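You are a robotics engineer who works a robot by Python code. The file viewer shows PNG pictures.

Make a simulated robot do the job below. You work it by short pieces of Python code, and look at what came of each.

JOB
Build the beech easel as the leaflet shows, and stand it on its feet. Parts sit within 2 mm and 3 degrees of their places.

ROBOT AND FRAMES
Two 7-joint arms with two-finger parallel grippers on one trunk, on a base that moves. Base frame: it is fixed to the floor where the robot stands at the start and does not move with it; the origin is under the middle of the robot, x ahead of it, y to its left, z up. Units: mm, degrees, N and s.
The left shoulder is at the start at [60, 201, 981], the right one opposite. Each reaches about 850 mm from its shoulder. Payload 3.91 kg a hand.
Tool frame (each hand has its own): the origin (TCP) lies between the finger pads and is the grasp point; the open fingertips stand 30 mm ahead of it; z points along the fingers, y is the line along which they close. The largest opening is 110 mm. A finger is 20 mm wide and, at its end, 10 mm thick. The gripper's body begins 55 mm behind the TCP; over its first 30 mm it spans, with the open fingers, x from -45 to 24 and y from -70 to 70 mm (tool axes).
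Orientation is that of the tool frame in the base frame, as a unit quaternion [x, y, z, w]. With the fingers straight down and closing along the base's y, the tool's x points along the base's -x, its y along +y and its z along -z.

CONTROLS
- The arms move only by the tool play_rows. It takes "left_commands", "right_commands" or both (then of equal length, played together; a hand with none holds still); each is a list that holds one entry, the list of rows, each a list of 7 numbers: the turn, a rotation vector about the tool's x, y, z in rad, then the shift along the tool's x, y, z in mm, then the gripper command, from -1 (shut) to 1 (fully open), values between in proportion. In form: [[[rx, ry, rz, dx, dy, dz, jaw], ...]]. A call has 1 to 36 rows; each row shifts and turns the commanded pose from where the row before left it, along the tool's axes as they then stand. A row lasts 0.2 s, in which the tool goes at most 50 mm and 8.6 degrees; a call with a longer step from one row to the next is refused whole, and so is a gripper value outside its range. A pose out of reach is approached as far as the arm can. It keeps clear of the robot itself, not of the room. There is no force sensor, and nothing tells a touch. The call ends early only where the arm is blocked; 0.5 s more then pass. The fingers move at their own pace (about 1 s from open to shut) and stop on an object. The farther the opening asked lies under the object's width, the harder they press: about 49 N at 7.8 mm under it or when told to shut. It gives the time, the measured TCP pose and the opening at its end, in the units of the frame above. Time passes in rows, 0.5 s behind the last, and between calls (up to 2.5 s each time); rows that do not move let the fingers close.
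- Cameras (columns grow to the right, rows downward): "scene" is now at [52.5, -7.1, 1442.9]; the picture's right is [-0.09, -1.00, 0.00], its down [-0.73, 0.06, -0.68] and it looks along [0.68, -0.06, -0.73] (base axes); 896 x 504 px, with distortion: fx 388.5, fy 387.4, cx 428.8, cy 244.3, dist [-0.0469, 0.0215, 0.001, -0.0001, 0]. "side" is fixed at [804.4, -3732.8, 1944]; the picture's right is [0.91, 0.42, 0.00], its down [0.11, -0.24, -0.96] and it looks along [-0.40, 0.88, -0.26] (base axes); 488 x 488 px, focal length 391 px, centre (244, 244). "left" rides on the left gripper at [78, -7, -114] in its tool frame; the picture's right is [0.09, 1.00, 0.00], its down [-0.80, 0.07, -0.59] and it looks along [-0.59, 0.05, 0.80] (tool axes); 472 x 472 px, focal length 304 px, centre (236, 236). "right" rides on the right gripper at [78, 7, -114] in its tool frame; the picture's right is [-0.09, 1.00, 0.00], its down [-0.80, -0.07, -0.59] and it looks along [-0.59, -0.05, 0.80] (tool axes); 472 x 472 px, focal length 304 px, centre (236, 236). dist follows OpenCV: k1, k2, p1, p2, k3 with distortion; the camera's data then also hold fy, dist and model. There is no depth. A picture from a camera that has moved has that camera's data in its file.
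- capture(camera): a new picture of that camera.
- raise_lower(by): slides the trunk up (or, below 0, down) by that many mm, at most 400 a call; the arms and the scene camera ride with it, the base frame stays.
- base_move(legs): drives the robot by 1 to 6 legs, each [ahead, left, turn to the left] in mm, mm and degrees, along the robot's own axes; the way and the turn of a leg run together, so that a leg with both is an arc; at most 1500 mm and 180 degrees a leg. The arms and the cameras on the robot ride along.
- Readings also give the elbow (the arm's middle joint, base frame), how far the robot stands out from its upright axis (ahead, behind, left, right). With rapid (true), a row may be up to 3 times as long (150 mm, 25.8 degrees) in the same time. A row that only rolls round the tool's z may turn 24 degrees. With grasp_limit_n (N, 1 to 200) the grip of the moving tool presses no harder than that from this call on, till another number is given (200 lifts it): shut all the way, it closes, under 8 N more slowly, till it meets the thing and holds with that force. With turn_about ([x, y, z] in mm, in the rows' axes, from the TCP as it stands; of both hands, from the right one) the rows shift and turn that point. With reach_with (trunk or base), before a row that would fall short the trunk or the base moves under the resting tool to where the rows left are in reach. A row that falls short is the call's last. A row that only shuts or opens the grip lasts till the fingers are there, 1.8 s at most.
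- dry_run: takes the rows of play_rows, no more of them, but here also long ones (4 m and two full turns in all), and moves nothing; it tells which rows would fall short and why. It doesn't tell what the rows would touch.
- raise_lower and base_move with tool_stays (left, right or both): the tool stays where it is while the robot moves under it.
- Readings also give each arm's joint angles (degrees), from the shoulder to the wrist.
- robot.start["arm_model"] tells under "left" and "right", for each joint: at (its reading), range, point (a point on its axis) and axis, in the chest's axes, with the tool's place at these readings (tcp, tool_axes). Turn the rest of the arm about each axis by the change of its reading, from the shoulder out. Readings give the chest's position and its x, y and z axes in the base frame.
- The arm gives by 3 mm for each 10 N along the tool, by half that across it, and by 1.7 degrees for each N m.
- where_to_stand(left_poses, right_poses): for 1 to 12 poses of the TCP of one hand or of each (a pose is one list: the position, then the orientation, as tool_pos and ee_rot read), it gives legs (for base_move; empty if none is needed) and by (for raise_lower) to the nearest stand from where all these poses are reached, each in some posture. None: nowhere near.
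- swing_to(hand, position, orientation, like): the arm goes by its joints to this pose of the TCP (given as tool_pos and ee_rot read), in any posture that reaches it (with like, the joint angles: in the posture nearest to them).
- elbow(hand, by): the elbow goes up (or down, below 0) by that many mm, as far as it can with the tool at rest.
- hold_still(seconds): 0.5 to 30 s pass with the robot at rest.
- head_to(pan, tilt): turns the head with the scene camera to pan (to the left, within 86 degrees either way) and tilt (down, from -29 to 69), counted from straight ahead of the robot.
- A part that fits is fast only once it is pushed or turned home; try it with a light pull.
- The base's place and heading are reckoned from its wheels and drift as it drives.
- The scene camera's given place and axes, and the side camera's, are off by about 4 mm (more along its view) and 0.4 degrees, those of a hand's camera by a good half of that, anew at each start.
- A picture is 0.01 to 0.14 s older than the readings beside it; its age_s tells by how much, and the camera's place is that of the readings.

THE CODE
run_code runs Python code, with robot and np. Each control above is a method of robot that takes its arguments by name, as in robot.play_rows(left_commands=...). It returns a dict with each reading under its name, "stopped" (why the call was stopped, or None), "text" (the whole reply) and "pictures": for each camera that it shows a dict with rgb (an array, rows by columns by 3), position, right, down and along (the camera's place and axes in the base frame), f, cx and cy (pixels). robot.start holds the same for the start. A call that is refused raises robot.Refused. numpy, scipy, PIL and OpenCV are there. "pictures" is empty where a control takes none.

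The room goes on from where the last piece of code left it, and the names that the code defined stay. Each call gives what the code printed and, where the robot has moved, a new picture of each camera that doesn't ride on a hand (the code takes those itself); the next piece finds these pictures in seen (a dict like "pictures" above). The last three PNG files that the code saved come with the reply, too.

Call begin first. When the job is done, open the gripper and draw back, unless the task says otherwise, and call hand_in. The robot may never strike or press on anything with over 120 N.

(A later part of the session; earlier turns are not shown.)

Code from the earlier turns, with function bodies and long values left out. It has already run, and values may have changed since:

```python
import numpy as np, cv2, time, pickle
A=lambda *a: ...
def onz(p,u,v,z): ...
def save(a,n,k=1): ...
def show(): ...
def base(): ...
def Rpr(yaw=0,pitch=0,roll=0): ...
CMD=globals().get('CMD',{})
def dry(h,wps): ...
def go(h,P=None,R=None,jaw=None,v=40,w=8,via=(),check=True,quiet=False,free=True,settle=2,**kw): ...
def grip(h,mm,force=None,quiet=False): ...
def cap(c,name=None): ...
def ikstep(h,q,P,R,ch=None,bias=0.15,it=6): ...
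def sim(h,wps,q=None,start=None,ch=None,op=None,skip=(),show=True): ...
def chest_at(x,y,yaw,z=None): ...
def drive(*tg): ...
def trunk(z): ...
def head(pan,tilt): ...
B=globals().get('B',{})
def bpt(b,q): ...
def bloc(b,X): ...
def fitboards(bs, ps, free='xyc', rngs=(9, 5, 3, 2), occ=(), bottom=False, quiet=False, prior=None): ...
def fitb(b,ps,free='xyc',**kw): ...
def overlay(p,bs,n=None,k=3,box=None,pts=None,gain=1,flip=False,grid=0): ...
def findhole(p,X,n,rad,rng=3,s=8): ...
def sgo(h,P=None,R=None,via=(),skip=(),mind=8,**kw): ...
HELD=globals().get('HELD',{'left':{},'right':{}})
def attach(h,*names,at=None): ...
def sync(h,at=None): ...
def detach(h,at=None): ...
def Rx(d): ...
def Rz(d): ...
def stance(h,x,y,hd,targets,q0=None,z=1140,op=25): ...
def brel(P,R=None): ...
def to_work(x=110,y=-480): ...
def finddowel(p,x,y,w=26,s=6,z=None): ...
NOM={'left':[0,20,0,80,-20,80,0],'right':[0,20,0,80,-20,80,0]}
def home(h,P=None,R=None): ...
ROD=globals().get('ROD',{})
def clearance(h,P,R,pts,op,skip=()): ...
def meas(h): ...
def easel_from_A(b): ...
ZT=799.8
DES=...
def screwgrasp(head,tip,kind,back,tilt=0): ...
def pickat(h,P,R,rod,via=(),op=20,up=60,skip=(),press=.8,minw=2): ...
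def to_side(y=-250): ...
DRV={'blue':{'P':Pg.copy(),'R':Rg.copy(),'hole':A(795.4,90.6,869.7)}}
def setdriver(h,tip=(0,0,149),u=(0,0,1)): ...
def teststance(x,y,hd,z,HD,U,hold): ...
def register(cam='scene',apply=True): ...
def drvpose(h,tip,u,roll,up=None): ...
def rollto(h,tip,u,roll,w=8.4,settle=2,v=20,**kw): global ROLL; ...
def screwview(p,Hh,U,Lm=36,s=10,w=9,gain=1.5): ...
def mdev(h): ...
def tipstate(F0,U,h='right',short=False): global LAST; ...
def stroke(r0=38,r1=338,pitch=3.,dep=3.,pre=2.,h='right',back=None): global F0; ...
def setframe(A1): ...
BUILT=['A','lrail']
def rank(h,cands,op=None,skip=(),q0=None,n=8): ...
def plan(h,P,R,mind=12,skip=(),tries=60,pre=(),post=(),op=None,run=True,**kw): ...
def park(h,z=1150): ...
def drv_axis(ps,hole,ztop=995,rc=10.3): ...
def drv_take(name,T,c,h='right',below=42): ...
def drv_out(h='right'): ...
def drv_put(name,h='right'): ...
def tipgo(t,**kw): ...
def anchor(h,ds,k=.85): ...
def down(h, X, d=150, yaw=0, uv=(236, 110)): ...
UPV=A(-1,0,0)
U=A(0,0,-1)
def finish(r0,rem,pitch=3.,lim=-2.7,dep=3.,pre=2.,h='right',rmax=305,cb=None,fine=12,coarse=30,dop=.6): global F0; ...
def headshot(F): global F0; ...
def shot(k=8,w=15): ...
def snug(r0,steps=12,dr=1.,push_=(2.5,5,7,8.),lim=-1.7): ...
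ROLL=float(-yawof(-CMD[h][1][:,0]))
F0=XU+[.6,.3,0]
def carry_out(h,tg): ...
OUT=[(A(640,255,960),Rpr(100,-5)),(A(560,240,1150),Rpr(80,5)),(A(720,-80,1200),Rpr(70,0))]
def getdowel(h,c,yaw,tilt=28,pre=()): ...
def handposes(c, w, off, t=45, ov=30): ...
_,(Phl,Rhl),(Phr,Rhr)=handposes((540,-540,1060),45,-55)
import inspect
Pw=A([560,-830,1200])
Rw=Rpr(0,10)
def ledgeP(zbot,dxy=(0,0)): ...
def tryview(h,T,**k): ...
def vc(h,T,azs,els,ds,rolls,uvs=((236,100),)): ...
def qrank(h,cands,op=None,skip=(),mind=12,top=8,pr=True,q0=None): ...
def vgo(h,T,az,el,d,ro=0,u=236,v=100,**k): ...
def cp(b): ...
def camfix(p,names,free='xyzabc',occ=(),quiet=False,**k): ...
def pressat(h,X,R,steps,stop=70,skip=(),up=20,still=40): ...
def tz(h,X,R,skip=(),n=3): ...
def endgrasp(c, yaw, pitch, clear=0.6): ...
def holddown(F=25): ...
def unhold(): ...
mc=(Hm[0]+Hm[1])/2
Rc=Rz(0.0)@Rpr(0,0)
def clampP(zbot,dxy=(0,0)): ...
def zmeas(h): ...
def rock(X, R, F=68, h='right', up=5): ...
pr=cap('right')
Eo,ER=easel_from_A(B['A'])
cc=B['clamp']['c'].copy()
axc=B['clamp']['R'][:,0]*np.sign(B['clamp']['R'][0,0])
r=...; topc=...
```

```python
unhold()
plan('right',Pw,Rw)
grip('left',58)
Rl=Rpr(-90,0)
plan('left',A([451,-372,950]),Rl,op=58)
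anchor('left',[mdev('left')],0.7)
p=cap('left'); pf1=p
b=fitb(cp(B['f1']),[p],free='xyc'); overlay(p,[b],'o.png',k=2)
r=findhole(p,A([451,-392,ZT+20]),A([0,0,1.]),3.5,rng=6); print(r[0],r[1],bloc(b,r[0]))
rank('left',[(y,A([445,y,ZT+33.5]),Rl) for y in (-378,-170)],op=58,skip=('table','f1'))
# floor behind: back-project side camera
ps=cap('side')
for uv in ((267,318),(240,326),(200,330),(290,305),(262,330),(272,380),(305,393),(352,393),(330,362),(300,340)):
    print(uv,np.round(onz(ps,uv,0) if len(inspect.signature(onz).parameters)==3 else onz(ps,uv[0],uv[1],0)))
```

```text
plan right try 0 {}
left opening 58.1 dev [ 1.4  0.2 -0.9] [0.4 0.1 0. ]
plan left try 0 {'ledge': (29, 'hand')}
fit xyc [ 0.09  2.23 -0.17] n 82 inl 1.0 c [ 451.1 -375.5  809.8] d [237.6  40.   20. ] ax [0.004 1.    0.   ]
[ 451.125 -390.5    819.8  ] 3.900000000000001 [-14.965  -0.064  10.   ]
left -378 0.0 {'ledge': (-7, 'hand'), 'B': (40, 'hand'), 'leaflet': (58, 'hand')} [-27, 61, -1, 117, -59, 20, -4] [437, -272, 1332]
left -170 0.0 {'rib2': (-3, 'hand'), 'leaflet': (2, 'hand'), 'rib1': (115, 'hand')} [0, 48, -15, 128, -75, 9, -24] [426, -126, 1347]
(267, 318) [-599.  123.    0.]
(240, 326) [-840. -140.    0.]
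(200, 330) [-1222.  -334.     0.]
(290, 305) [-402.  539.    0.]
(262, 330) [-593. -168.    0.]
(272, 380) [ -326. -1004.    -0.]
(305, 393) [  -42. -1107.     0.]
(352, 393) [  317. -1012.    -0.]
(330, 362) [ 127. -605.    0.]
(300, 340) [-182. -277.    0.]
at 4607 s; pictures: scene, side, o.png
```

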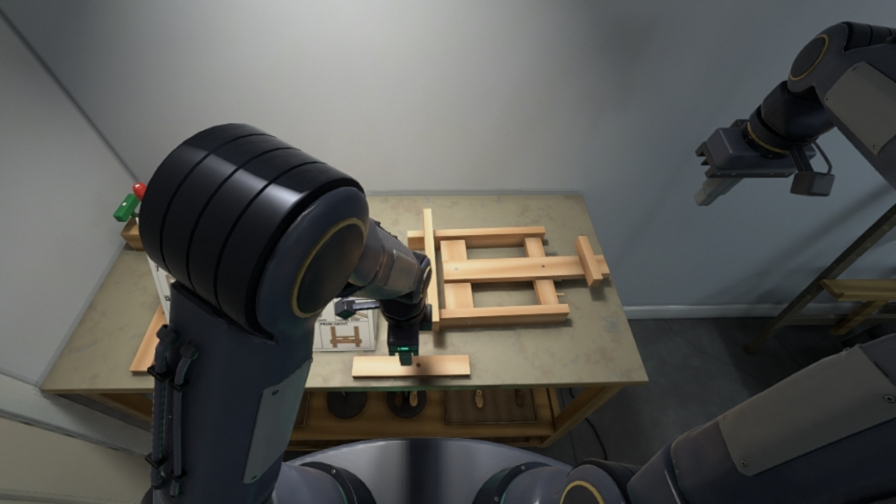

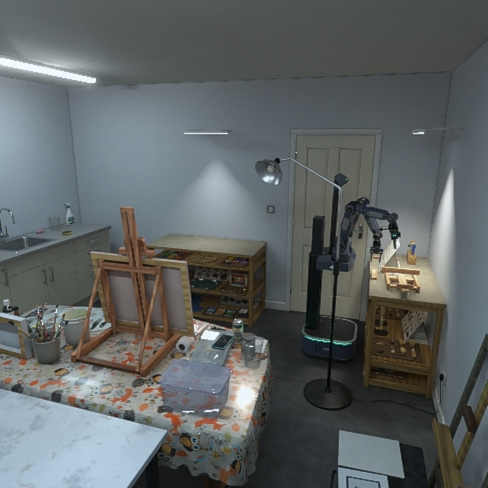

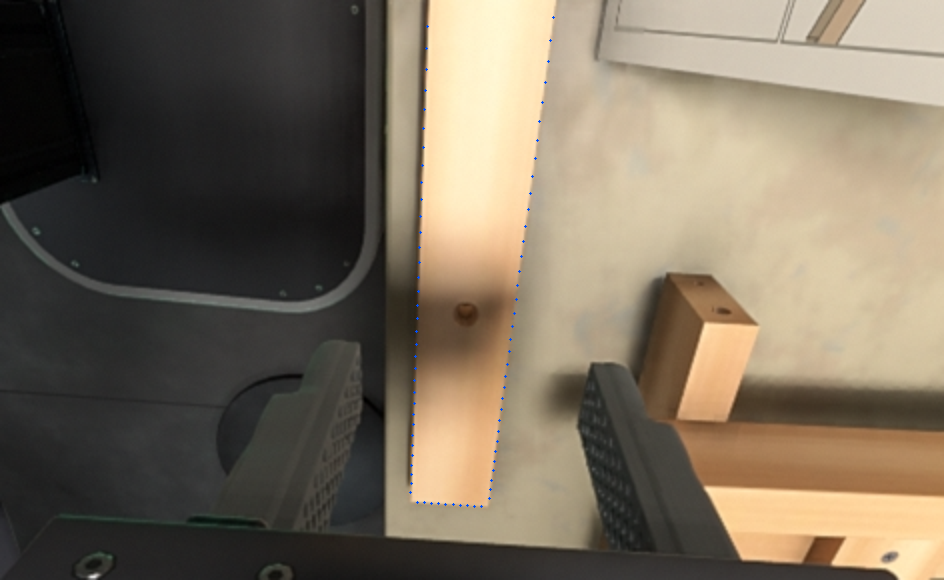

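```python
B['f1']=b; B['f1']['c'][1]=-376.5
go('left',CMD['left'][0]+A([0,0,80]),Rl,quiet=True); park('left')
grip('right',58)
Rf=Rpr(90,0)
Pf=A([451.1,-366,ZT+33.5])
rank('right',[('pick',Pf,Rf),('put',A([450,-775,ZT+33.5]),Rf)],op=58,skip=('table','f1'))
plan('right',Pf+A([0,0,100]),Rf,op=58)
anchor('right',[mdev('right')],0.7)
p=cap('right'); b=fitb(cp(B['f1']),[p],free='xyc'); overlay(p,[b],'o.png',k=2)
```

```text
plan left try 0 {}
left home None [-11.6, -11.0, 3.1, 113.5, -22.0, 73.6, 18.7]
right opening 57.8 dev [-1.9  0.4  0.5] [-0.1 -0.  -0. ]
right pick 0.0 {'ledge': (22, 'hand'), 'leaflet': (25, 'hand'), 'B': (37, 'hand')} [-33, 66, 2, 108, -47, 25, -12] [425, -496, 1321]
right put 0.0 {'B': (44, 'hand'), 'urail': (73, 'hand'), 'clamp': (83, 'hand')} [30, 41, -4, 116, -50, 19, -77] [352, -797, 1334]
plan right try 0 {'ledge': (25, 'hand')}
fit xyc [ 0.14 -2.23 -0.05] n 76 inl 1.0 c [ 451.3 -378.7  809.8] d [237.6  40.   20. ] ax [0.005 1.    0.   ]
at 4620 s; pictures: scene, side, o.png
```

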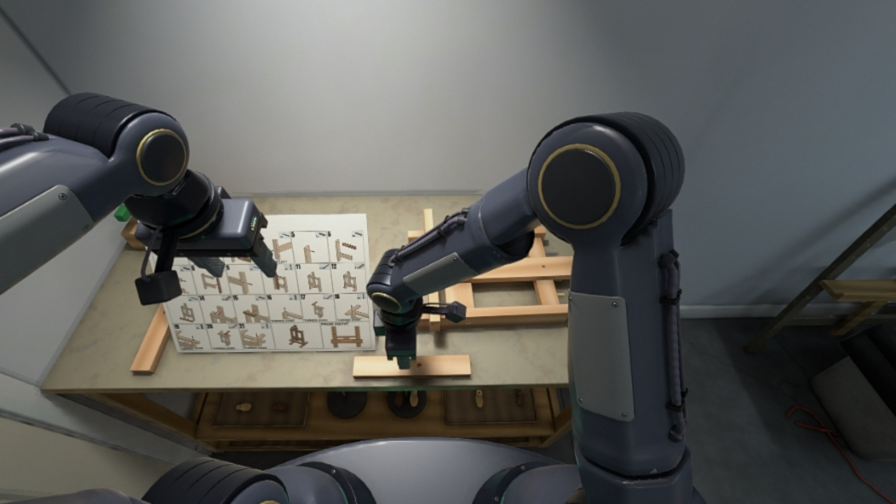

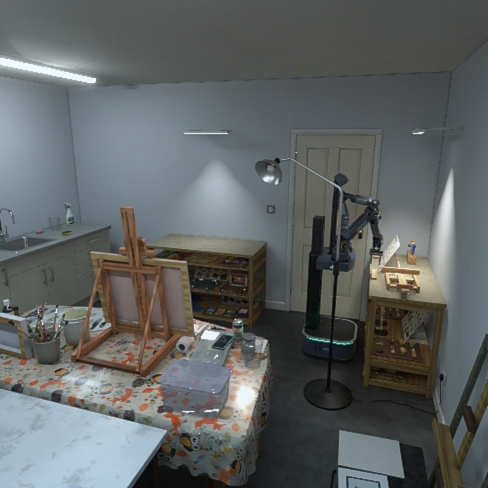

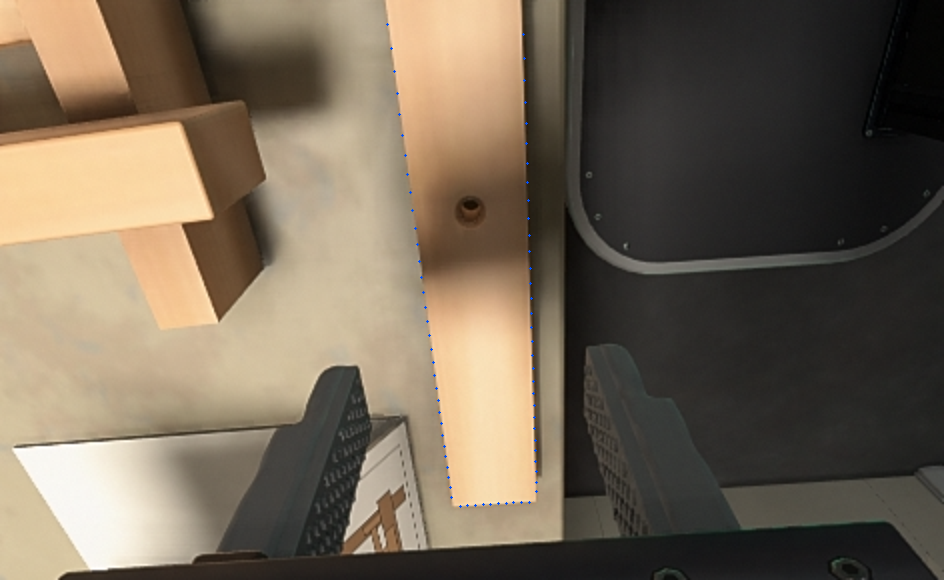

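```python
B['f1']=b; B['f1']['c'][1]=-377.6
Pf=A([451.3,-366,ZT+33.5])
sgo('right',Pf,Rf,v=20,mind=5,skip=('table','f1'))
grip('right',0,force=200); attach('right','f1')
go('right',Pf+A([0,0,15]),Rf,v=8,quiet=True)
go('right',Pf+A([-10,-30,200]),Rf,v=30,quiet=True)
print(HELD['right'])
Rs2=Rx(35)@Rhr
plan('right',A([545,-640,1080]),Rs2,v=30,w=6); sync('right')
Hc=B['f1']['c']+Rs2[:,2]*10
grip('left',62)
pe=vgo('left',Hc,-90,5,225,0,op=62)
overlay(pe,[B['f1']],'o.png',k=2)
```

```text
right at [ 451.2 -365.2  833.8] err [-0.1  0.8  0.5] rot [-0.2 -0.1 -0.1] open 57.8 elb [ 413. -483. 1325.] 
right opening 39.3 dev [-0.3 -1.3  1.6] [-0.2 -0.1  0.1]
{'f1': {'c': array([11.731,  0.12 , 23.53 ]), 'R': array([[-1.   , -0.005,  0.   ],
       [-0.005,  1.   , -0.   ],
       [-0.   , -0.   , -1.   ]]), 'd': array([237.637,  40.049,  20.   ])}}
plan right try 0 {}
left opening 62.3 dev [ 1.2  0.2 -0.2] [0. 0. 0.]
plan left try 0 {}
at 4636 s; pictures: scene, side, o.png
```

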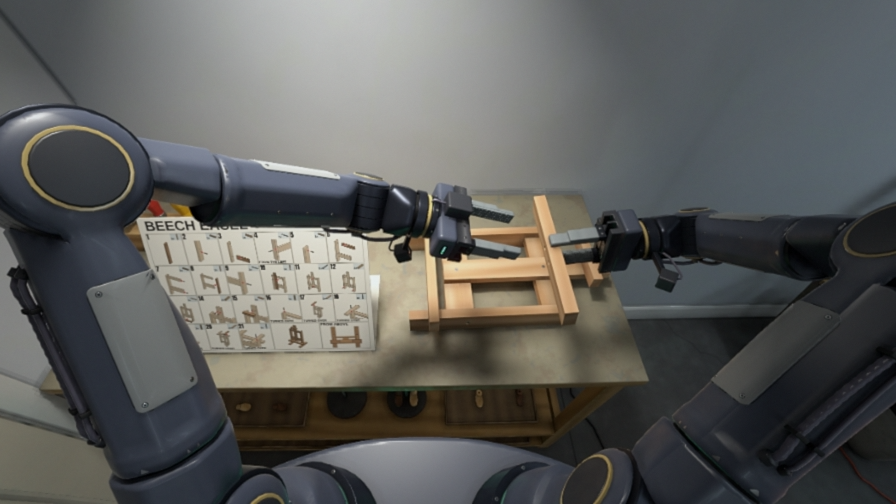

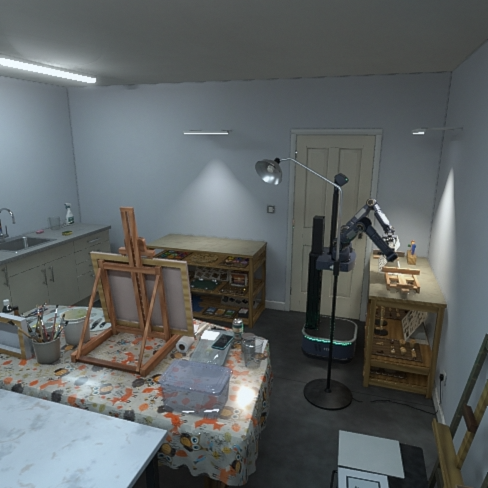

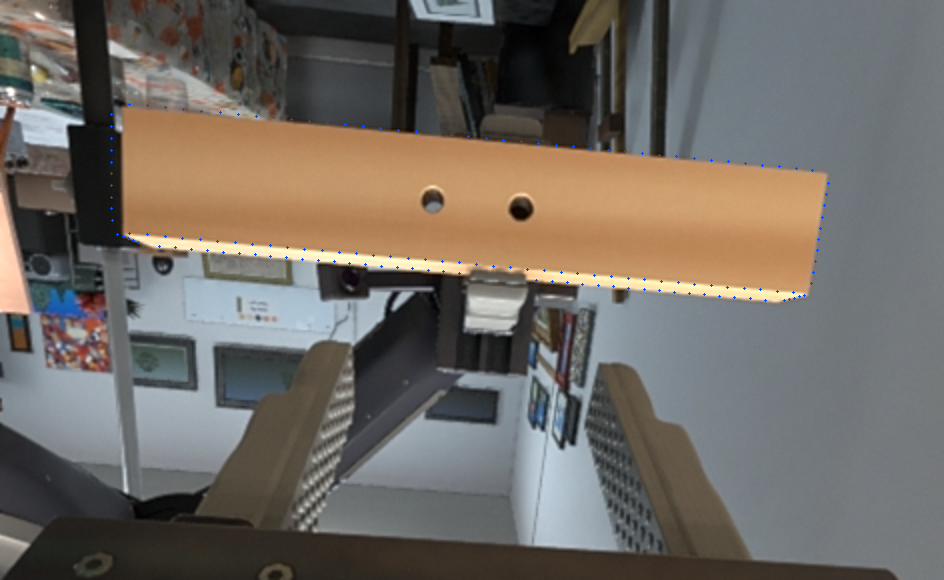

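```python
bl=fitb(cp(B['f1']),[pe],free='xyzabc')
for s in (-15,15):
    r=findhole(pe,bpt(bl,[s,0,-10]),-bl['R'][:,2],4); print(bloc(bl,r[0]),r[1])
park('left')
Pput=A([450,-775,ZT+33.5])
plan('right',Pput+A([0,0,70]),Rf,v=30,w=6)
anchor('right',[mdev('right')],0.7)
sgo('right',Pput+A([0,0,4]),Rf,v=20,mind=2,skip=('table',),quiet=True)
go('right',Pput+A([0,0,-0.3]),Rf,v=3,free=False)
grip('right',56); detach('right')
B['f1']['c'][2]=ZT+10
go('right',Pput+A([0,0,90]),Rf,v=25)
p=cap('right'); b=fitb(cp(B['f1']),[p],free='xyc'); overlay(p,[b],'o.png',k=2); B['f1']=b
```

```text
fit xyzabc [ 1.41 -3.42  0.28 -1.08  0.12 -0.01] n 144 inl 0.99 c [ 535.1 -620.3 1076.4] d [237.6  40.   20. ] ax [ 1.    -0.001 -0.007]
[-14.882   0.876 -10.   ] 3.8000000000000003
[ 15.248   0.252 -10.   ] 3.6
plan left try 0 {}
left home None [-7.8, -11.0, 6.3, 113.4, -21.3, 73.5, 17.8]
plan right try 0 {}
right at [ 449.8 -774.7  835. ] err [-0.2  0.3  2. ] rot [-0.2  0.   0.1] open 39.3 elb [ 359. -783. 1339.] 
right opening 55.4 dev [-0.7 -0.8  0.1] [-0.2  0.   0.1]
right at [ 450.7 -776.6  922.9] err [ 0.7 -1.6 -0.4] rot [-0.2  0.   0.1] open 55.4 elb [ 287. -772. 1394.] 
fit xyc [-0.33  0.21  0.04] n 67 inl 1.0 c [ 449.6 -786.5  809.8] d [237.6  40.   20. ] ax [0.004 1.    0.   ]
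at 4652 s; pictures: scene, side, o.png
```

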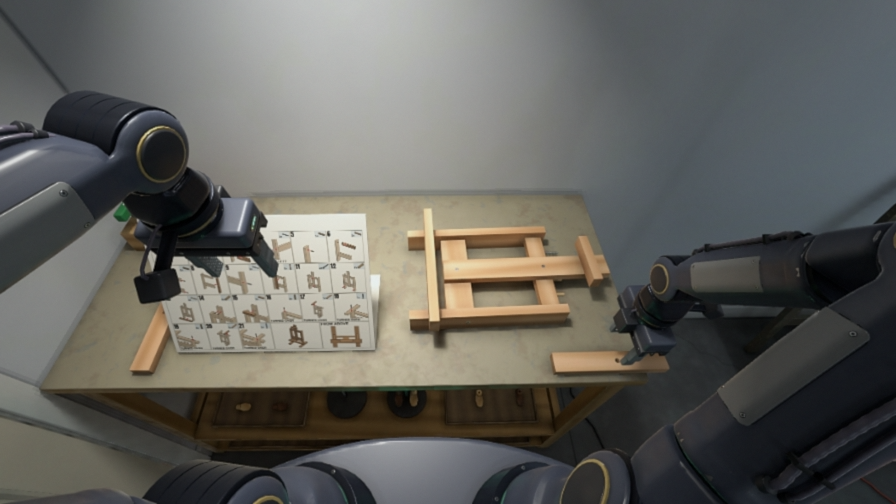

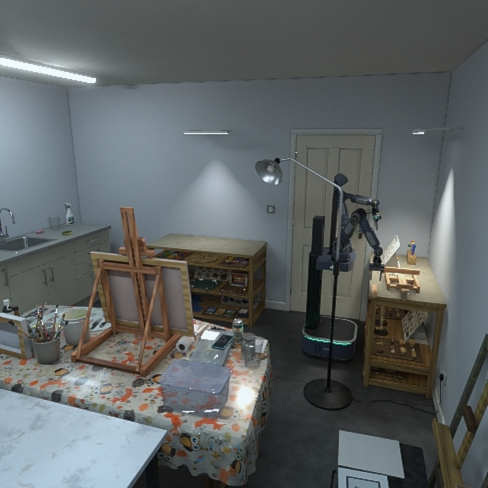

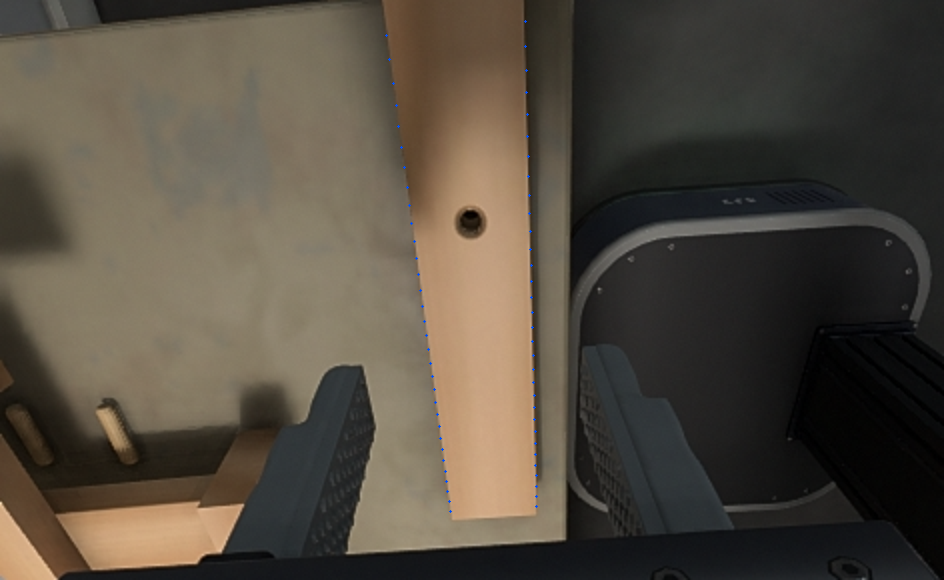

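```python
go('right',Pput+A([0,0,180]),Rf,v=30,quiet=True)
grip('right',76)
def EF():
    o,R=easel_from_A(B['A']); return o,R
def ept(x,y,z):
    o,R=EF(); return o+R@A([x,y,z],float) if False else o+R@np.array([x,y,z],float)
G=ept(99.65,-28,185.6); print(G)
Rg=Rpr(-90+1.2,0)
plan('right',A([G[0],G[1],985]),Rg,op=76,pre=[(A([560,-680,1050]),Rpr(0,0))])
anchor('right',[mdev('right')],0.7)
p=cap('right'); ps=cap('scene')
r=fitboards([cp(B[n]) for n in BUILT],[p],free='xyc'); 
setframe(r[0]); overlay(p,[B[n] for n in BUILT],'o.png',k=2)
print(EF()); show()
```

```text
right opening 75.5 dev [ 0.3  0.4 -0.2] [ 0.  0. -0.]
[ 660.147 -555.337  855.449]
plan right try 0 {}
fit xyc [0.23 0.4  0.69] n 213 inl 0.98 c [ 769.8 -537.7  827.5] d [339.4  56.   20. ] ax [ 0.027 -1.     0.   ]
(array([ 755.267, -368.067,  827.495]), array([[-1.   ,  0.001,  0.027],
       [-0.027, -0.   , -1.   ],
       [-0.001, -1.   ,  0.   ]]))
left [ 442.808 -171.474 1199.7  ] z [ 0.171 -0.008 -0.985] x [-0.985  0.019 -0.172] open 62.3 q [-7.8, -11.1, 6.3, 113.4, -21.3, 73.5, 17.8]
right [ 659.7   -554.823  985.9  ] z [-0.002 -0.007 -1.   ] x [-0.02   1.    -0.007] open 75.5 q [-21.2, 49.8, -21.0, 79.5, -5.3, 55.3, 97.5]
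at 4660 s; pictures: scene, side, o.png
```

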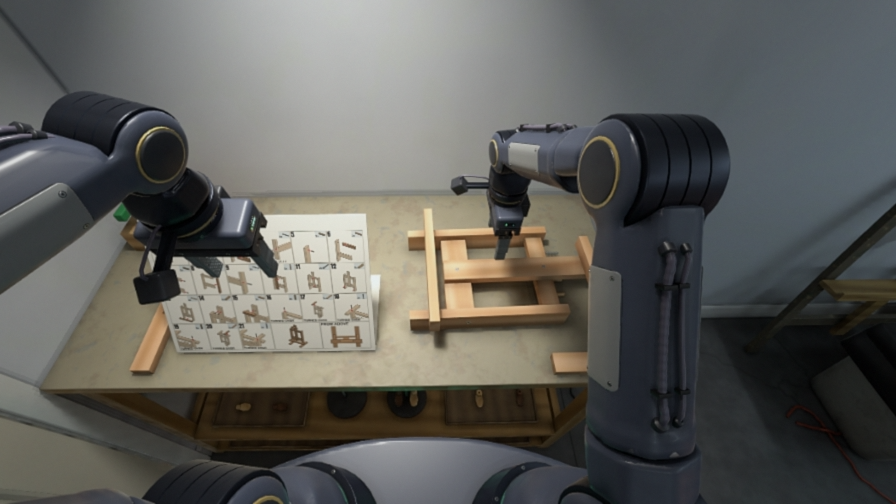

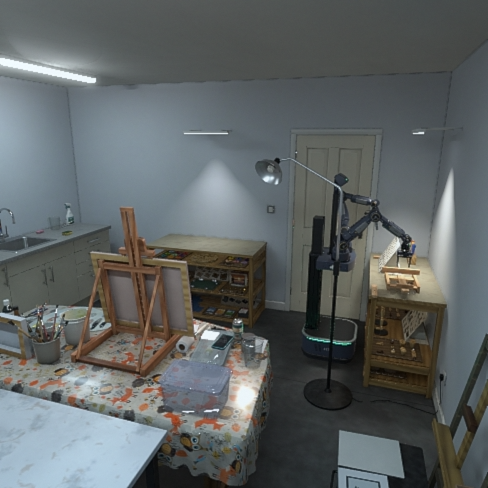

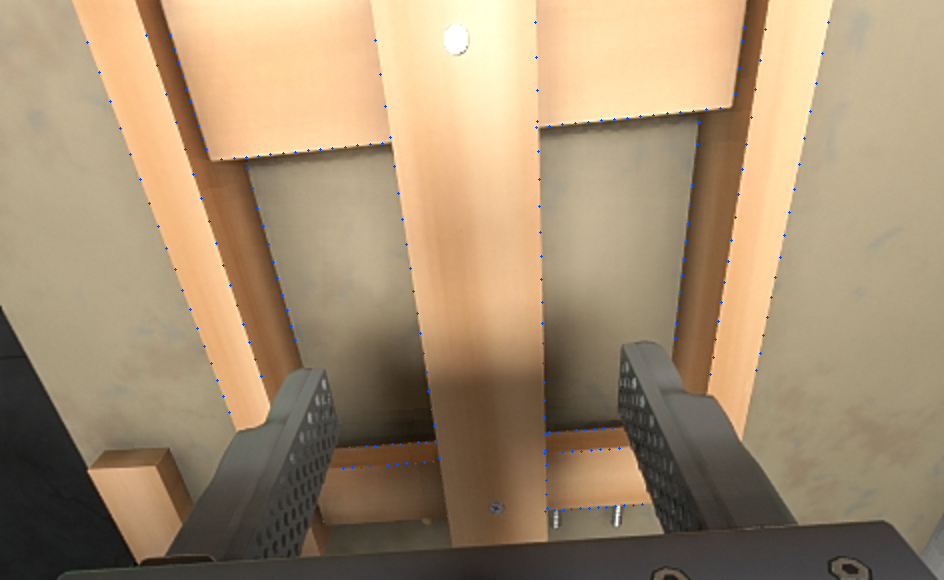

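```python
G=ept(99.65,-28,185.6); Rg=Rpr(-90+1.55,0)
Pg=A([G[0],G[1],864.])
sgo('right',Pg,Rg,v=20,mind=5,skip=('mast',))
grip('right',0,force=200)
attach('right',*BUILT)
p0=cap('right')
go('right',Pg+A([0,0,16]),Rg,v=5,free=False)
sync('right'); p=cap('right')
r=fitboards([cp(B[n]) for n in BUILT],[p],free='xyzabc'); r0=fitboards([cp(B[n]) if False else {'c':B[n]['c']-A([0,0,16]),'R':B[n]['R'],'d':B[n]['d']} for n in BUILT],[p0],free='xyzabc')
overlay(p,[B[n] for n in BUILT],'o.png',k=2)
```

```text
right at [ 660.4 -556.5  863.2] err [-0.2 -0.2 -0.8] rot [ 0.3  0.2 -0.2] open 75.5 elb [ 457. -585. 1305.] 
right opening 51.5 dev [ 0.5 -0.2 -0.9] [ 0.1  0.3 -0.2]
right at [ 659.6 -557.2  880.6] err [-1.  -1.   0.6] rot [ 0.1 -0.2 -0.1] open 51.5 elb [ 450. -584. 1314.] 
fit xyzabc [-0.46 -0.65  0.07 -0.    0.   -0.09] n 89 inl 1.0 c [ 769.4 -538.3  843.8] d [339.4  56.   20. ] ax [ 0.026 -1.     0.001]
fit xyzabc [-0.5  -0.85 -1.13 -0.13  0.24 -0.14] n 65 inl 1.0 c [ 769.3 -538.5  826.6] d [339.4  56.   20. ] ax [ 0.025 -1.     0.003]
at 4665 s; pictures: scene, side, o.png
```

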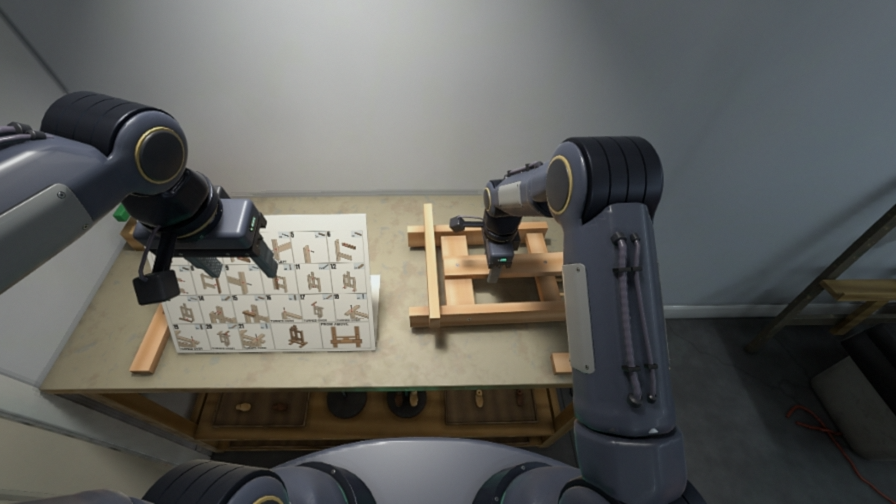

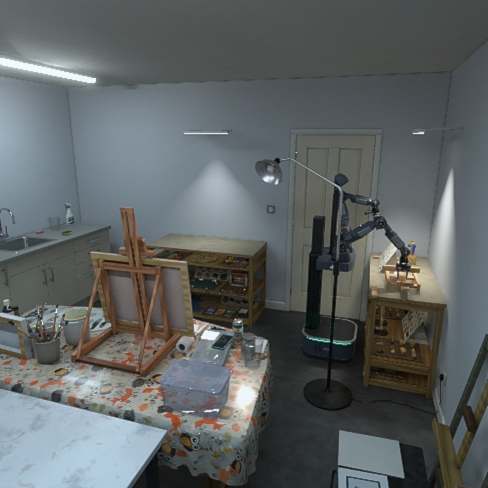

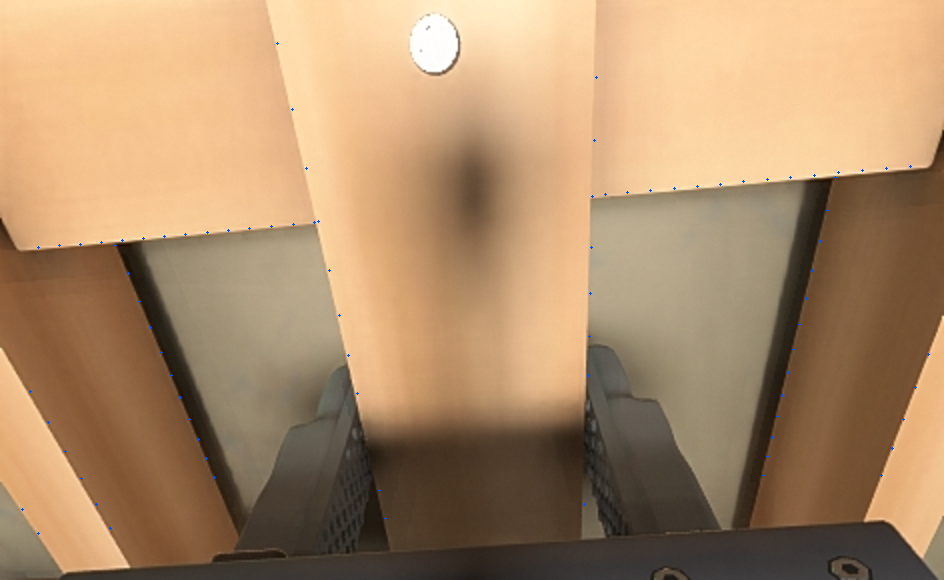

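```python
zc=864+45
wps=[(A([Pg[0],Pg[1],zc]),Rg),(A([635,-585,zc]),Rg),(A([630,-585,zc]),Rpr(-45,0)),(A([610,-575,zc]),Rpr(0,0)),(A([571,-520,zc]),Rpr(0,0))]
r=sim('right',wps)
print(dry('right',wps)['text'])
```

```text
right ikerr 0.0 q [ -9.  49.   2. 101. -35.  40.  38.] elb [ 416. -643. 1355.] {'table': (45, 'held'), 'f1': (25, 'held')}
every row is in reach
at 4665 s; pictures: scene, side
```

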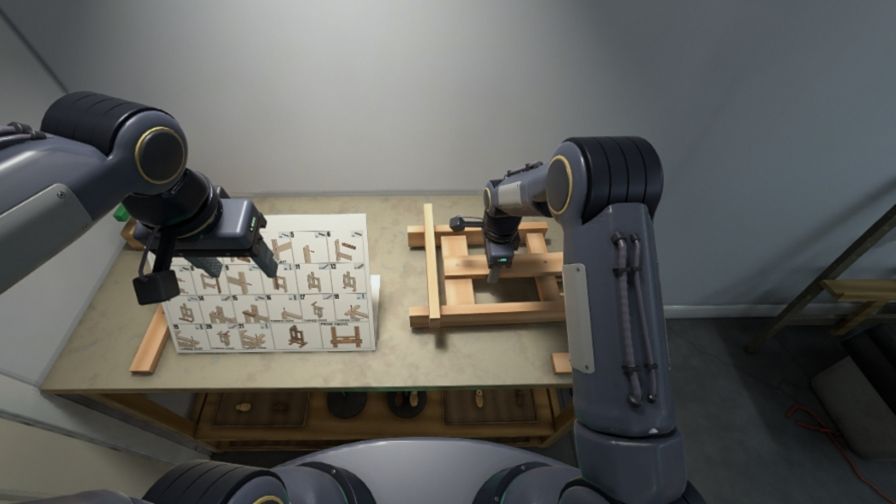

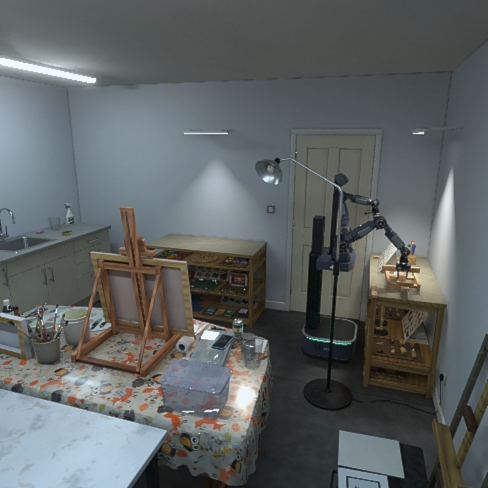

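```python
go('right',*wps[0],v=8,quiet=True)
go('right',*wps[-1],via=wps[1:-1],v=10,w=2.5)
sync('right'); ps=cap('scene'); overlay(ps,[B[n] for n in BUILT]+[B['f1']],'o.png',k=3,box=(340,170,700,430))
p=cap('right'); r=fitboards([cp(B[n]) for n in BUILT],[p],free='xyzabc')
```

```text
right at [ 569.4 -519.5  907.9] err [-1.6  0.5 -1.1] rot [0.1 0.1 0.2] open 51.5 elb [ 409. -625. 1362.] 
fit xyzabc [ 0.03  0.2  -0.56 -0.01 -0.08  0.13] n 89 inl 1.0 c [ 554.9 -410.   872. ] d [339.4  56.   20. ] ax [1.    0.003 0.002]
at 4677 s; pictures: scene, side, o.png
```

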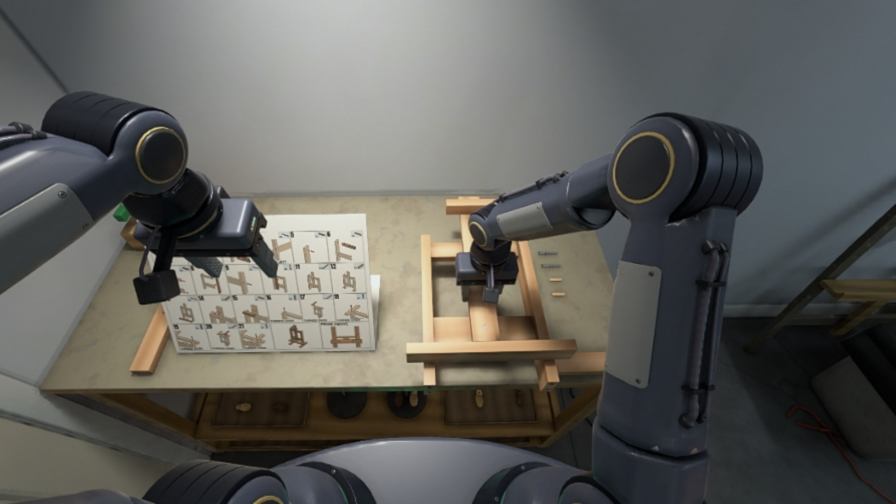

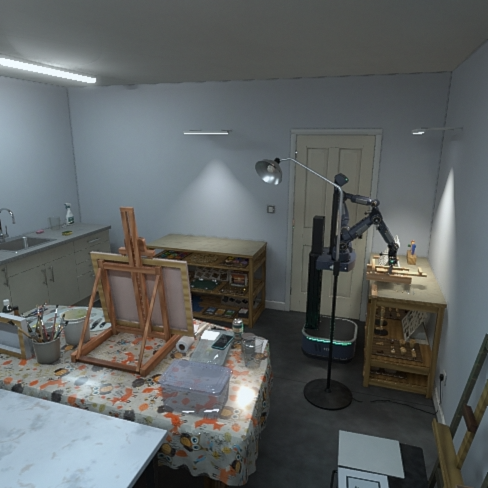

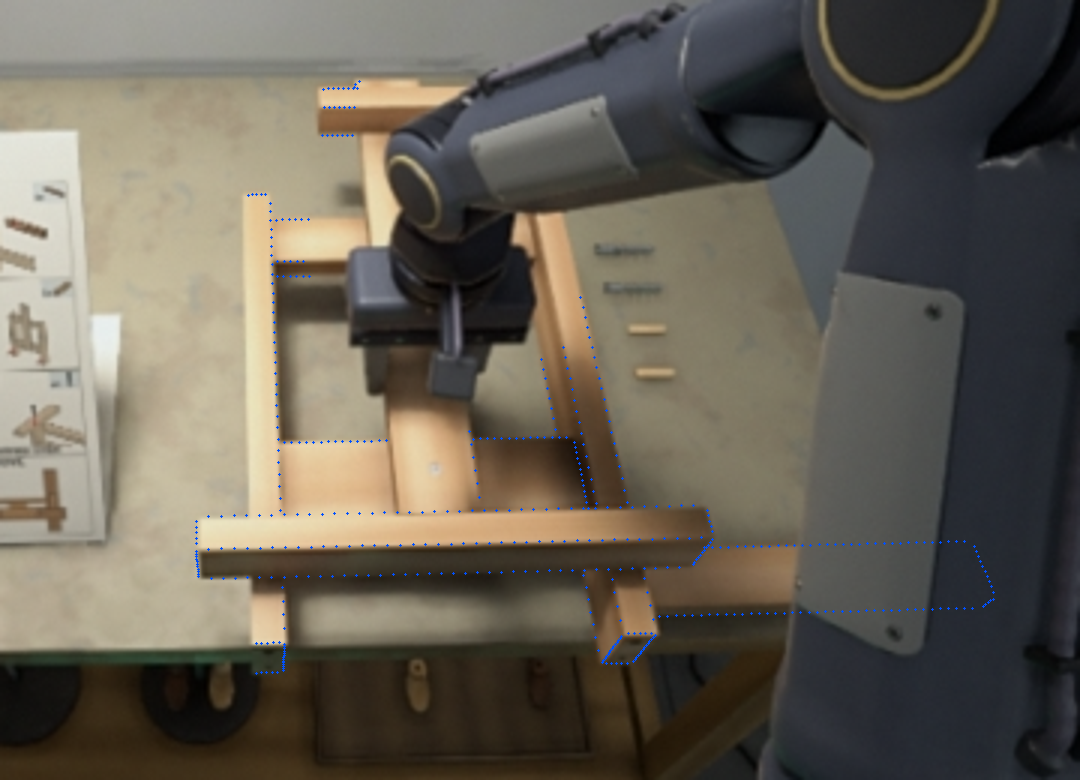

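```python
R0_=Rpr(0,0)
go('right',A([571,-520,869]),R0_,v=8,quiet=True)
go('right',A([571,-520,863.5]),R0_,v=2,free=False)
grip('right',72); sync('right'); detach('right')
b=cp(B['A']); b['c'][2]=827.7; setframe(b)
go('right',A([571,-520,990]),R0_,v=25)
p=cap('right'); r=fitboards([cp(B[n]) for n in BUILT],[p],free='xyc'); setframe(r[0])
overlay(p,[B[n] for n in BUILT],'o.png',k=2); print(EF())
P,R=down('right',A([640,-720,ZT]),190,90)
plan('right',P+A([0,0,20]),R,op=72); p=cap('right')
for x in (620,660):
    print(finddowel(p,x,-720)[0])
save(p['rgb'],'o2.png',2)
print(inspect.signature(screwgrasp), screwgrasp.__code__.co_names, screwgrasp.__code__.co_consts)
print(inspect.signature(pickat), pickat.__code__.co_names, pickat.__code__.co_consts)
```

```text
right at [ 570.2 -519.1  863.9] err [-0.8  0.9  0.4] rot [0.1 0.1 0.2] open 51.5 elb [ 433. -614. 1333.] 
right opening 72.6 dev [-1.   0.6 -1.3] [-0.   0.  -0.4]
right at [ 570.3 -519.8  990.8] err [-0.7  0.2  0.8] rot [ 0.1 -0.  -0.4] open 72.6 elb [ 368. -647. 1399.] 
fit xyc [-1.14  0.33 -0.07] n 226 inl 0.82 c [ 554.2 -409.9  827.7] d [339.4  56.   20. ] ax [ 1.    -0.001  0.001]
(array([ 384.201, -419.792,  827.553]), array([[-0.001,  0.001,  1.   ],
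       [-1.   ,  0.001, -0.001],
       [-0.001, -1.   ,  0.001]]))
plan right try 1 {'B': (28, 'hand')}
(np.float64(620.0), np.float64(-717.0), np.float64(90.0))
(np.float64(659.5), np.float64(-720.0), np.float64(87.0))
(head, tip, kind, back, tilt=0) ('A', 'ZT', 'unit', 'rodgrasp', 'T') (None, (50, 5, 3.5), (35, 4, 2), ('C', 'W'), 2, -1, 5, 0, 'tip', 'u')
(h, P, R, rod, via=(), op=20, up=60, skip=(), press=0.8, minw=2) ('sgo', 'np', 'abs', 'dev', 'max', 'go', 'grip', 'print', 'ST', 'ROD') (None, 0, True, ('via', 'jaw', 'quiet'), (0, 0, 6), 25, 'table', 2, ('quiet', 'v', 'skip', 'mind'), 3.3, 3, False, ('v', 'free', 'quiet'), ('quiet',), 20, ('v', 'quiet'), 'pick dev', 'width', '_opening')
at 4688 s; pictures: scene, side, o.png, o2.png
```

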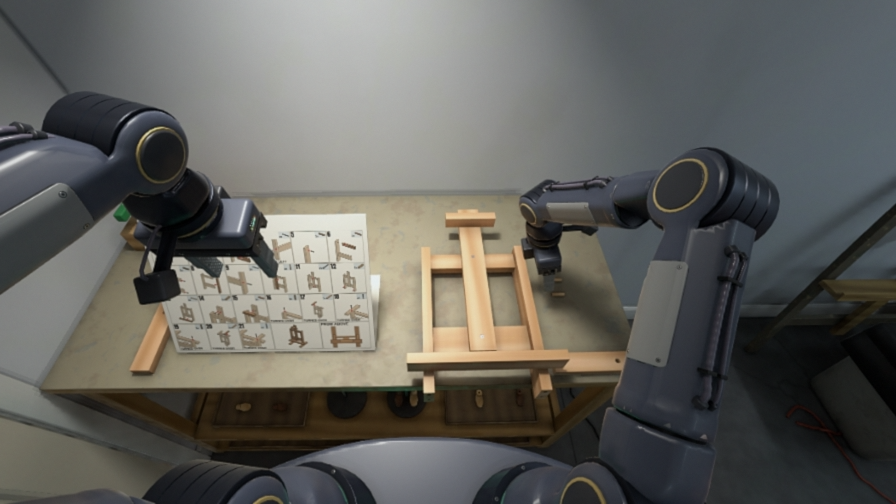

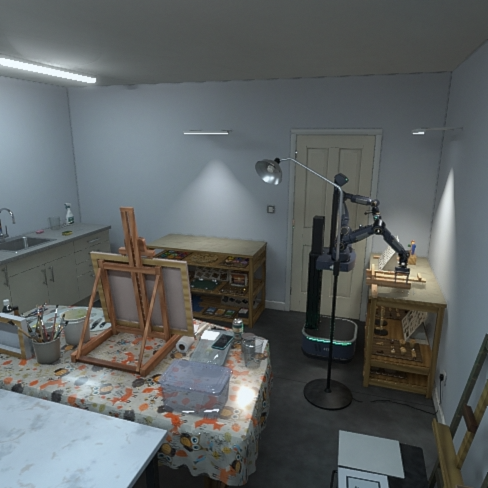

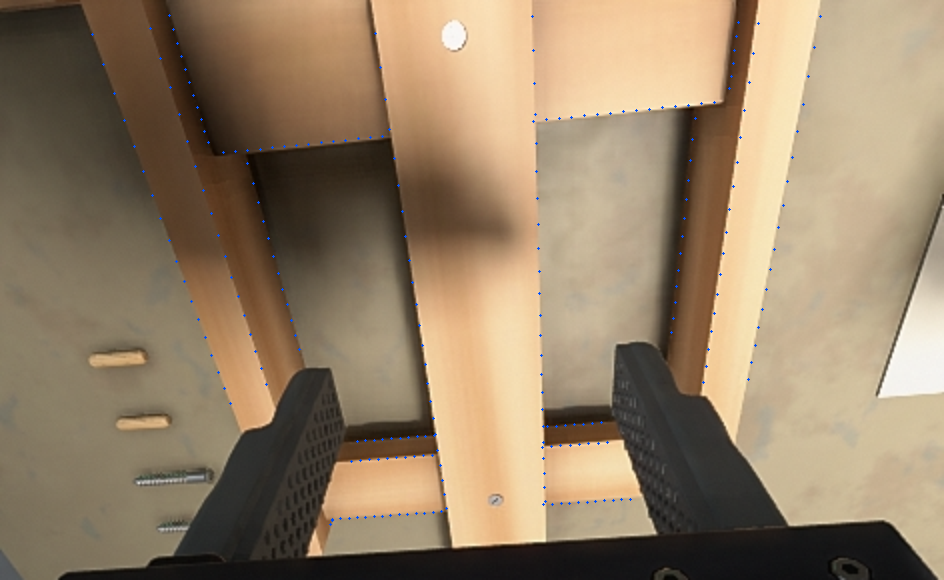

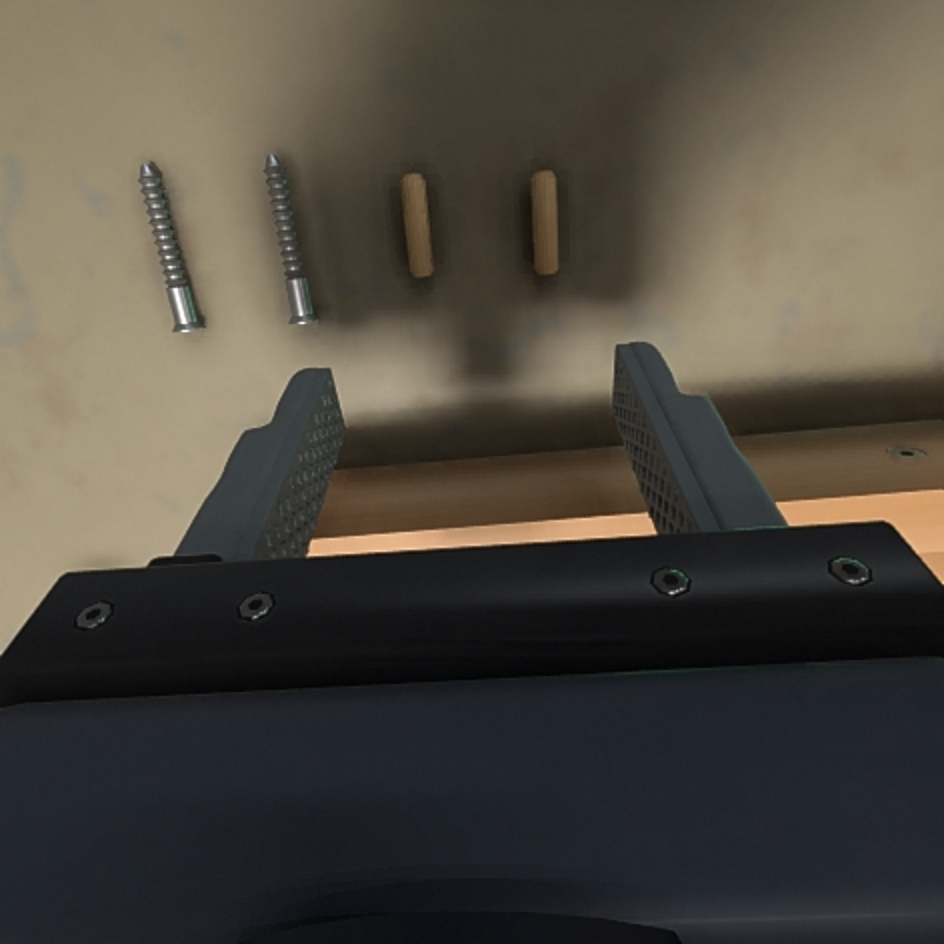

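```python
pparts=p
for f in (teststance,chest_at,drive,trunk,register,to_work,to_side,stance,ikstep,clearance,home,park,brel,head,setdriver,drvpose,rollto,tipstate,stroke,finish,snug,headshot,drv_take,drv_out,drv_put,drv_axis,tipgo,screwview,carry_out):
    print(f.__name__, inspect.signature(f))
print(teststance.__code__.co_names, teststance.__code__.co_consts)
print(NOM)
print(OUT)
print(DRV)
print(base())
```

```text
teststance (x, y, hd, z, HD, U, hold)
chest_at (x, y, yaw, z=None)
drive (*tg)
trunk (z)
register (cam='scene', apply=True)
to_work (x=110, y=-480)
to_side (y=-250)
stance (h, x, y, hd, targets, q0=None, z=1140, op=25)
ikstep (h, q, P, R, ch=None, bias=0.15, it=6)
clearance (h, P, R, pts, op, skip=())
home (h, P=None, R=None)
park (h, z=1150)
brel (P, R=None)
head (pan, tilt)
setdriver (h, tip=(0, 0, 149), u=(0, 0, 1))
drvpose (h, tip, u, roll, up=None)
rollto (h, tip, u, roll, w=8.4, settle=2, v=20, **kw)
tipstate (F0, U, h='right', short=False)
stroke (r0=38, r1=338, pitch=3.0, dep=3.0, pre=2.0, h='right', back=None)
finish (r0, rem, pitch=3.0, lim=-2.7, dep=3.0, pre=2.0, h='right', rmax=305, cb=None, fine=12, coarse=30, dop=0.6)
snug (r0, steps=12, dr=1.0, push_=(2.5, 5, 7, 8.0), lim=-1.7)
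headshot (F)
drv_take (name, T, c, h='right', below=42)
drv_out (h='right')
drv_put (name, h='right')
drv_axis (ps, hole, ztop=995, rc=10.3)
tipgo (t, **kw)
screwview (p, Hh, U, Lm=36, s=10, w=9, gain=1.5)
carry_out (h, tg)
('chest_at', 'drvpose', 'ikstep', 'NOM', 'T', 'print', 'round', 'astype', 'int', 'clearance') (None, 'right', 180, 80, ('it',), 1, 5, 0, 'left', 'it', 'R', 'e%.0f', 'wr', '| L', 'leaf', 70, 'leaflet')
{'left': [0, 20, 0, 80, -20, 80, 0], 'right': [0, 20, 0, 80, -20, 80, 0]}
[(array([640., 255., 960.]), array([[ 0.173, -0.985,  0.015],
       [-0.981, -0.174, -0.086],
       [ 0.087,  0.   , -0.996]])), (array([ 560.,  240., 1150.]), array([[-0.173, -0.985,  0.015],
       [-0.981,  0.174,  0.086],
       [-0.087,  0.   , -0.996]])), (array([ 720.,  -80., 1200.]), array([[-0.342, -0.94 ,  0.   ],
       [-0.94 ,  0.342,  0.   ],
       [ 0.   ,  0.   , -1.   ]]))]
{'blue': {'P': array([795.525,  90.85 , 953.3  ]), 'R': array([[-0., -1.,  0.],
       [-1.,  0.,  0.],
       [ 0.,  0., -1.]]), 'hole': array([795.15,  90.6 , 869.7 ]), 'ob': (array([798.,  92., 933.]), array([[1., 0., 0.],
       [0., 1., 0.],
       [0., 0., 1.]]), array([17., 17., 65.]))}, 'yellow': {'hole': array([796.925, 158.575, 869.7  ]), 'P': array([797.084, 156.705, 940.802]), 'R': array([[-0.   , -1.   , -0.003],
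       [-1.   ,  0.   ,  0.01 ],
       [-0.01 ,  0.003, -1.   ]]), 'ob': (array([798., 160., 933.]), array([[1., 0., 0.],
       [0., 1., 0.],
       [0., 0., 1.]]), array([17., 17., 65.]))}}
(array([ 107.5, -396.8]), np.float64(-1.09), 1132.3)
at 4688 s; pictures: none, as the robot has not moved
```

```python
r=ikstep('right',A(NOM['right'],) if False else np.array(NOM['right'],float),A([450,-600,1000]),Rpr(0,0),it=50); print(type(r),len(r), [np.shape(x) for x in r])
print(r)
print(UPV,U,F0,ROLL)
print(drvpose('right',A([340,-410,813.]),A([1.,0,0]),180,A([0,0,1.])))
print(ROD)
```

```text
<class 'tuple'> 3 [(7,), (), (7, 3)]
(array([ -7.215,  18.381,  -1.239, 126.348, -30.269,  41.566,  28.708]), np.float64(3.075101368937247e-10), array([[ 165.974, -544.588,  981.3  ],
       [ 164.786, -599.665, 1132.5  ],
       [ 195.888, -629.653, 1224.322],
       [ 268.495, -699.404, 1438.45 ],
       [ 326.507, -667.588, 1363.798],
       [ 449.966, -600.021, 1205.001],
       [ 450.006, -600.009, 1135.001]]))
[-1.  0.  0.] [ 0.  0. -1.] [ 617.525 -648.675  856.   ] 0
(array([ 304.745, -410.   ,  840.183]), array([[-0.883, -0.   ,  0.469],
       [-0.   ,  1.   ,  0.   ],
       [-0.469,  0.   , -0.883]]))
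{'right': {'tip': array([-18.366,   0.   ,  40.552]), 'u': array([-0.883, -0.   ,  0.469]), 'L': 30, 'r': 4}, 'left': {'tip': array([-18.88 ,   0.   ,  39.053]), 'u': array([-0.906,  0.   ,  0.423]), 'L': 30, 'r': 4}}
at 4688 s; pictures: none, as the robot has not moved
```

```python
RH=Rpr(0,90)@Rz(180)   # pointing +x, camera on top
print(RH)
def stest(x,y,hd,z,ys):
    ch=chest_at(x,y,hd,z); print('--- stance',x,y,hd,z)
    qd=np.array([-15,65,0,110,-35,-65,-10.])
    L=[('dowel','right',A([345,ys,870]),Rpr(0,28),np.array(NOM['right'],float)),
       ('screw','right',A([310,ys,843]),Rpr(0,20),np.array(NOM['right'],float)),
       ('press','right',A([345,ys,843]),RH,qd),
       ('press_dn','right',A([345,ys,843]),Rpr(0,90),qd),
       ('drv0','right',A([180,ys,813]),Rpr(0,90),qd),
       ('drv1','right',A([225,ys,813]),Rpr(0,90),qd),
       ('hold','left',A([544,ys,862]),Rpr(0,15),np.array(NOM['left'],float)),
       ('hold2','left',A([544,ys,862]),Rpr(180,-15),np.array([0,20,0,80,-20,80,150.])),
       ('hold3','left',A([544,ys,862]),Rpr(180,-15),np.array([0,20,0,80,-20,80,-150.]))]
    for n,h,P,R,q0 in L:
        q,e,pts=ikstep(h,q0,P,R,ch=ch,it=80)
        print(n,round(e,1),q.round(),'elb',pts[3].round(),'wr',pts[5].round())
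stest(-150,-77,-52,1000,-410)
stest(-130,-110,-45,1050,-410)
```

```text
[[ 0.  0.  1.]
 [ 0. -1.  0.]
 [ 1.  0. -0.]]
--- stance -150 -77 -52 1000
dowel 0.0 [-33.  65.   3.  65. -17.  36.  -8.] elb [ -29. -384. 1191.] wr [ 249. -410. 1051.]
screw 0.0 [-33.  65.   2.  68. -19.  40.  -7.] elb [ -30. -385. 1191.] wr [ 240. -410. 1036.]
press 0.0 [ -43.   82.  -28.   87.  -18.  -70. -161.] elb [  35. -316. 1122.] wr [ 140. -410.  843.]
press_dn 0.0 [-23.  77.  -1.  87. -31. -61.  -4.] elb [ -11. -428. 1115.] wr [ 140. -410.  843.]
drv0 0.0 [ -6.  73.  -1. 115. -44. -80. -17.] elb [ -78. -502. 1106.] wr [ -25. -410.  813.]
drv1 0.0 [-11.  74.  -1. 108. -39. -76. -13.] elb [ -53. -481. 1108.] wr [  20. -410.  813.]
hold 0.0 [  6.  62.  -3.  41. -30.  66.  53.] elb [ 293. -182. 1139.] wr [ 491. -410. 1060.]
hold2 89.2 [ -12.   87. -108.   41.   79.   80.  172.] elb [ 201. -296. 1039.] wr [ 491. -410. 1060.]
hold3 0.0 [   6.   62.   -2.   41.  -31.   66. -127.] elb [ 294. -181. 1139.] wr [ 491. -410. 1060.]
--- stance -130 -110 -45 1050
dowel 0.0 [-28.  62.   2.  81. -29.  22.   7.] elb [   9. -424. 1250.] wr [ 249. -410. 1051.]
screw 0.0 [-28.  62.   2.  84. -29.  27.   6.] elb [  11. -425. 1247.] wr [ 240. -410. 1036.]
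press 0.0 [ -43.   89.  -31.   95.   -8.  -82. -163.] elb [  95. -318. 1138.] wr [ 140. -410.  843.]
press_dn 0.0 [-16.  81.  -1.  95. -28. -72. -12.] elb [  45. -470. 1134.] wr [ 140. -410.  843.]
drv0 0.0 [  4.  82.  -1. 118. -46. -90. -28.] elb [ -23. -558. 1087.] wr [ -25. -410.  813.]
drv1 0.0 [ -3.  82.  -1. 112. -39. -87. -23.] elb [   5. -531. 1100.] wr [  20. -410.  813.]
hold 0.0 [  1.  65.  -3.  48. -33.  58.  57.] elb [ 308. -188. 1182.] wr [ 491. -410. 1060.]
hold2 79.1 [ -21.   93. -102.   48.   78.   73.  172.] elb [ 194. -316. 1072.] wr [ 491. -410. 1060.]
hold3 0.0 [   1.   65.   -2.   48.  -34.   58. -123.] elb [ 309. -187. 1181.] wr [ 491. -410. 1060.]
at 4688 s; pictures: none, as the robot has not moved
```

```python
for nm,x in (('C3',701),('C2',740)):
    pass
go('right',CMD['right'][0]+A([0,-20,40]),CMD['right'][1],quiet=True)
grip('right',20)
r=getdowel('right',A([620,-718]),90)
save(r,'z.png')
go('right',CMD['right'][0]+A([0,-10,120]),CMD['right'][1],v=30,quiet=True)
park('right'); show()
```

```text
right opening 20.5 dev [ 0.8  0.9 -0.3] [ 0.1  0.  -0.1]
plan right try 0 {}
[44.8, 57.9, 31.1, 74.3, -22.2, 58.6, -104.5] [ 360. -856. 1231.] {'table': (44, 'hand')}
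dowel 619.33 -716.5 90.0
pick dev [-0.1 -1.   2.4] width 6.3 6.3
plan right try 0 {}
right home None [-8.0, -10.5, 6.6, 113.3, -21.4, 73.3, 18.1]
left [ 442.434 -173.642 1200.8  ] z [ 0.17  -0.006 -0.985] x [-0.985  0.018 -0.17 ] open 62.3 q [-7.8, -10.9, 6.2, 113.5, -21.3, 73.4, 17.8]
right [ 432.97  -633.831 1200.5  ] z [ 0.172 -0.004 -0.985] x [-0.985  0.018 -0.172] open 6.3 q [-8.0, -10.5, 6.6, 113.3, -21.4, 73.3, 18.1]
at 4703 s; pictures: scene, side, z.png
```

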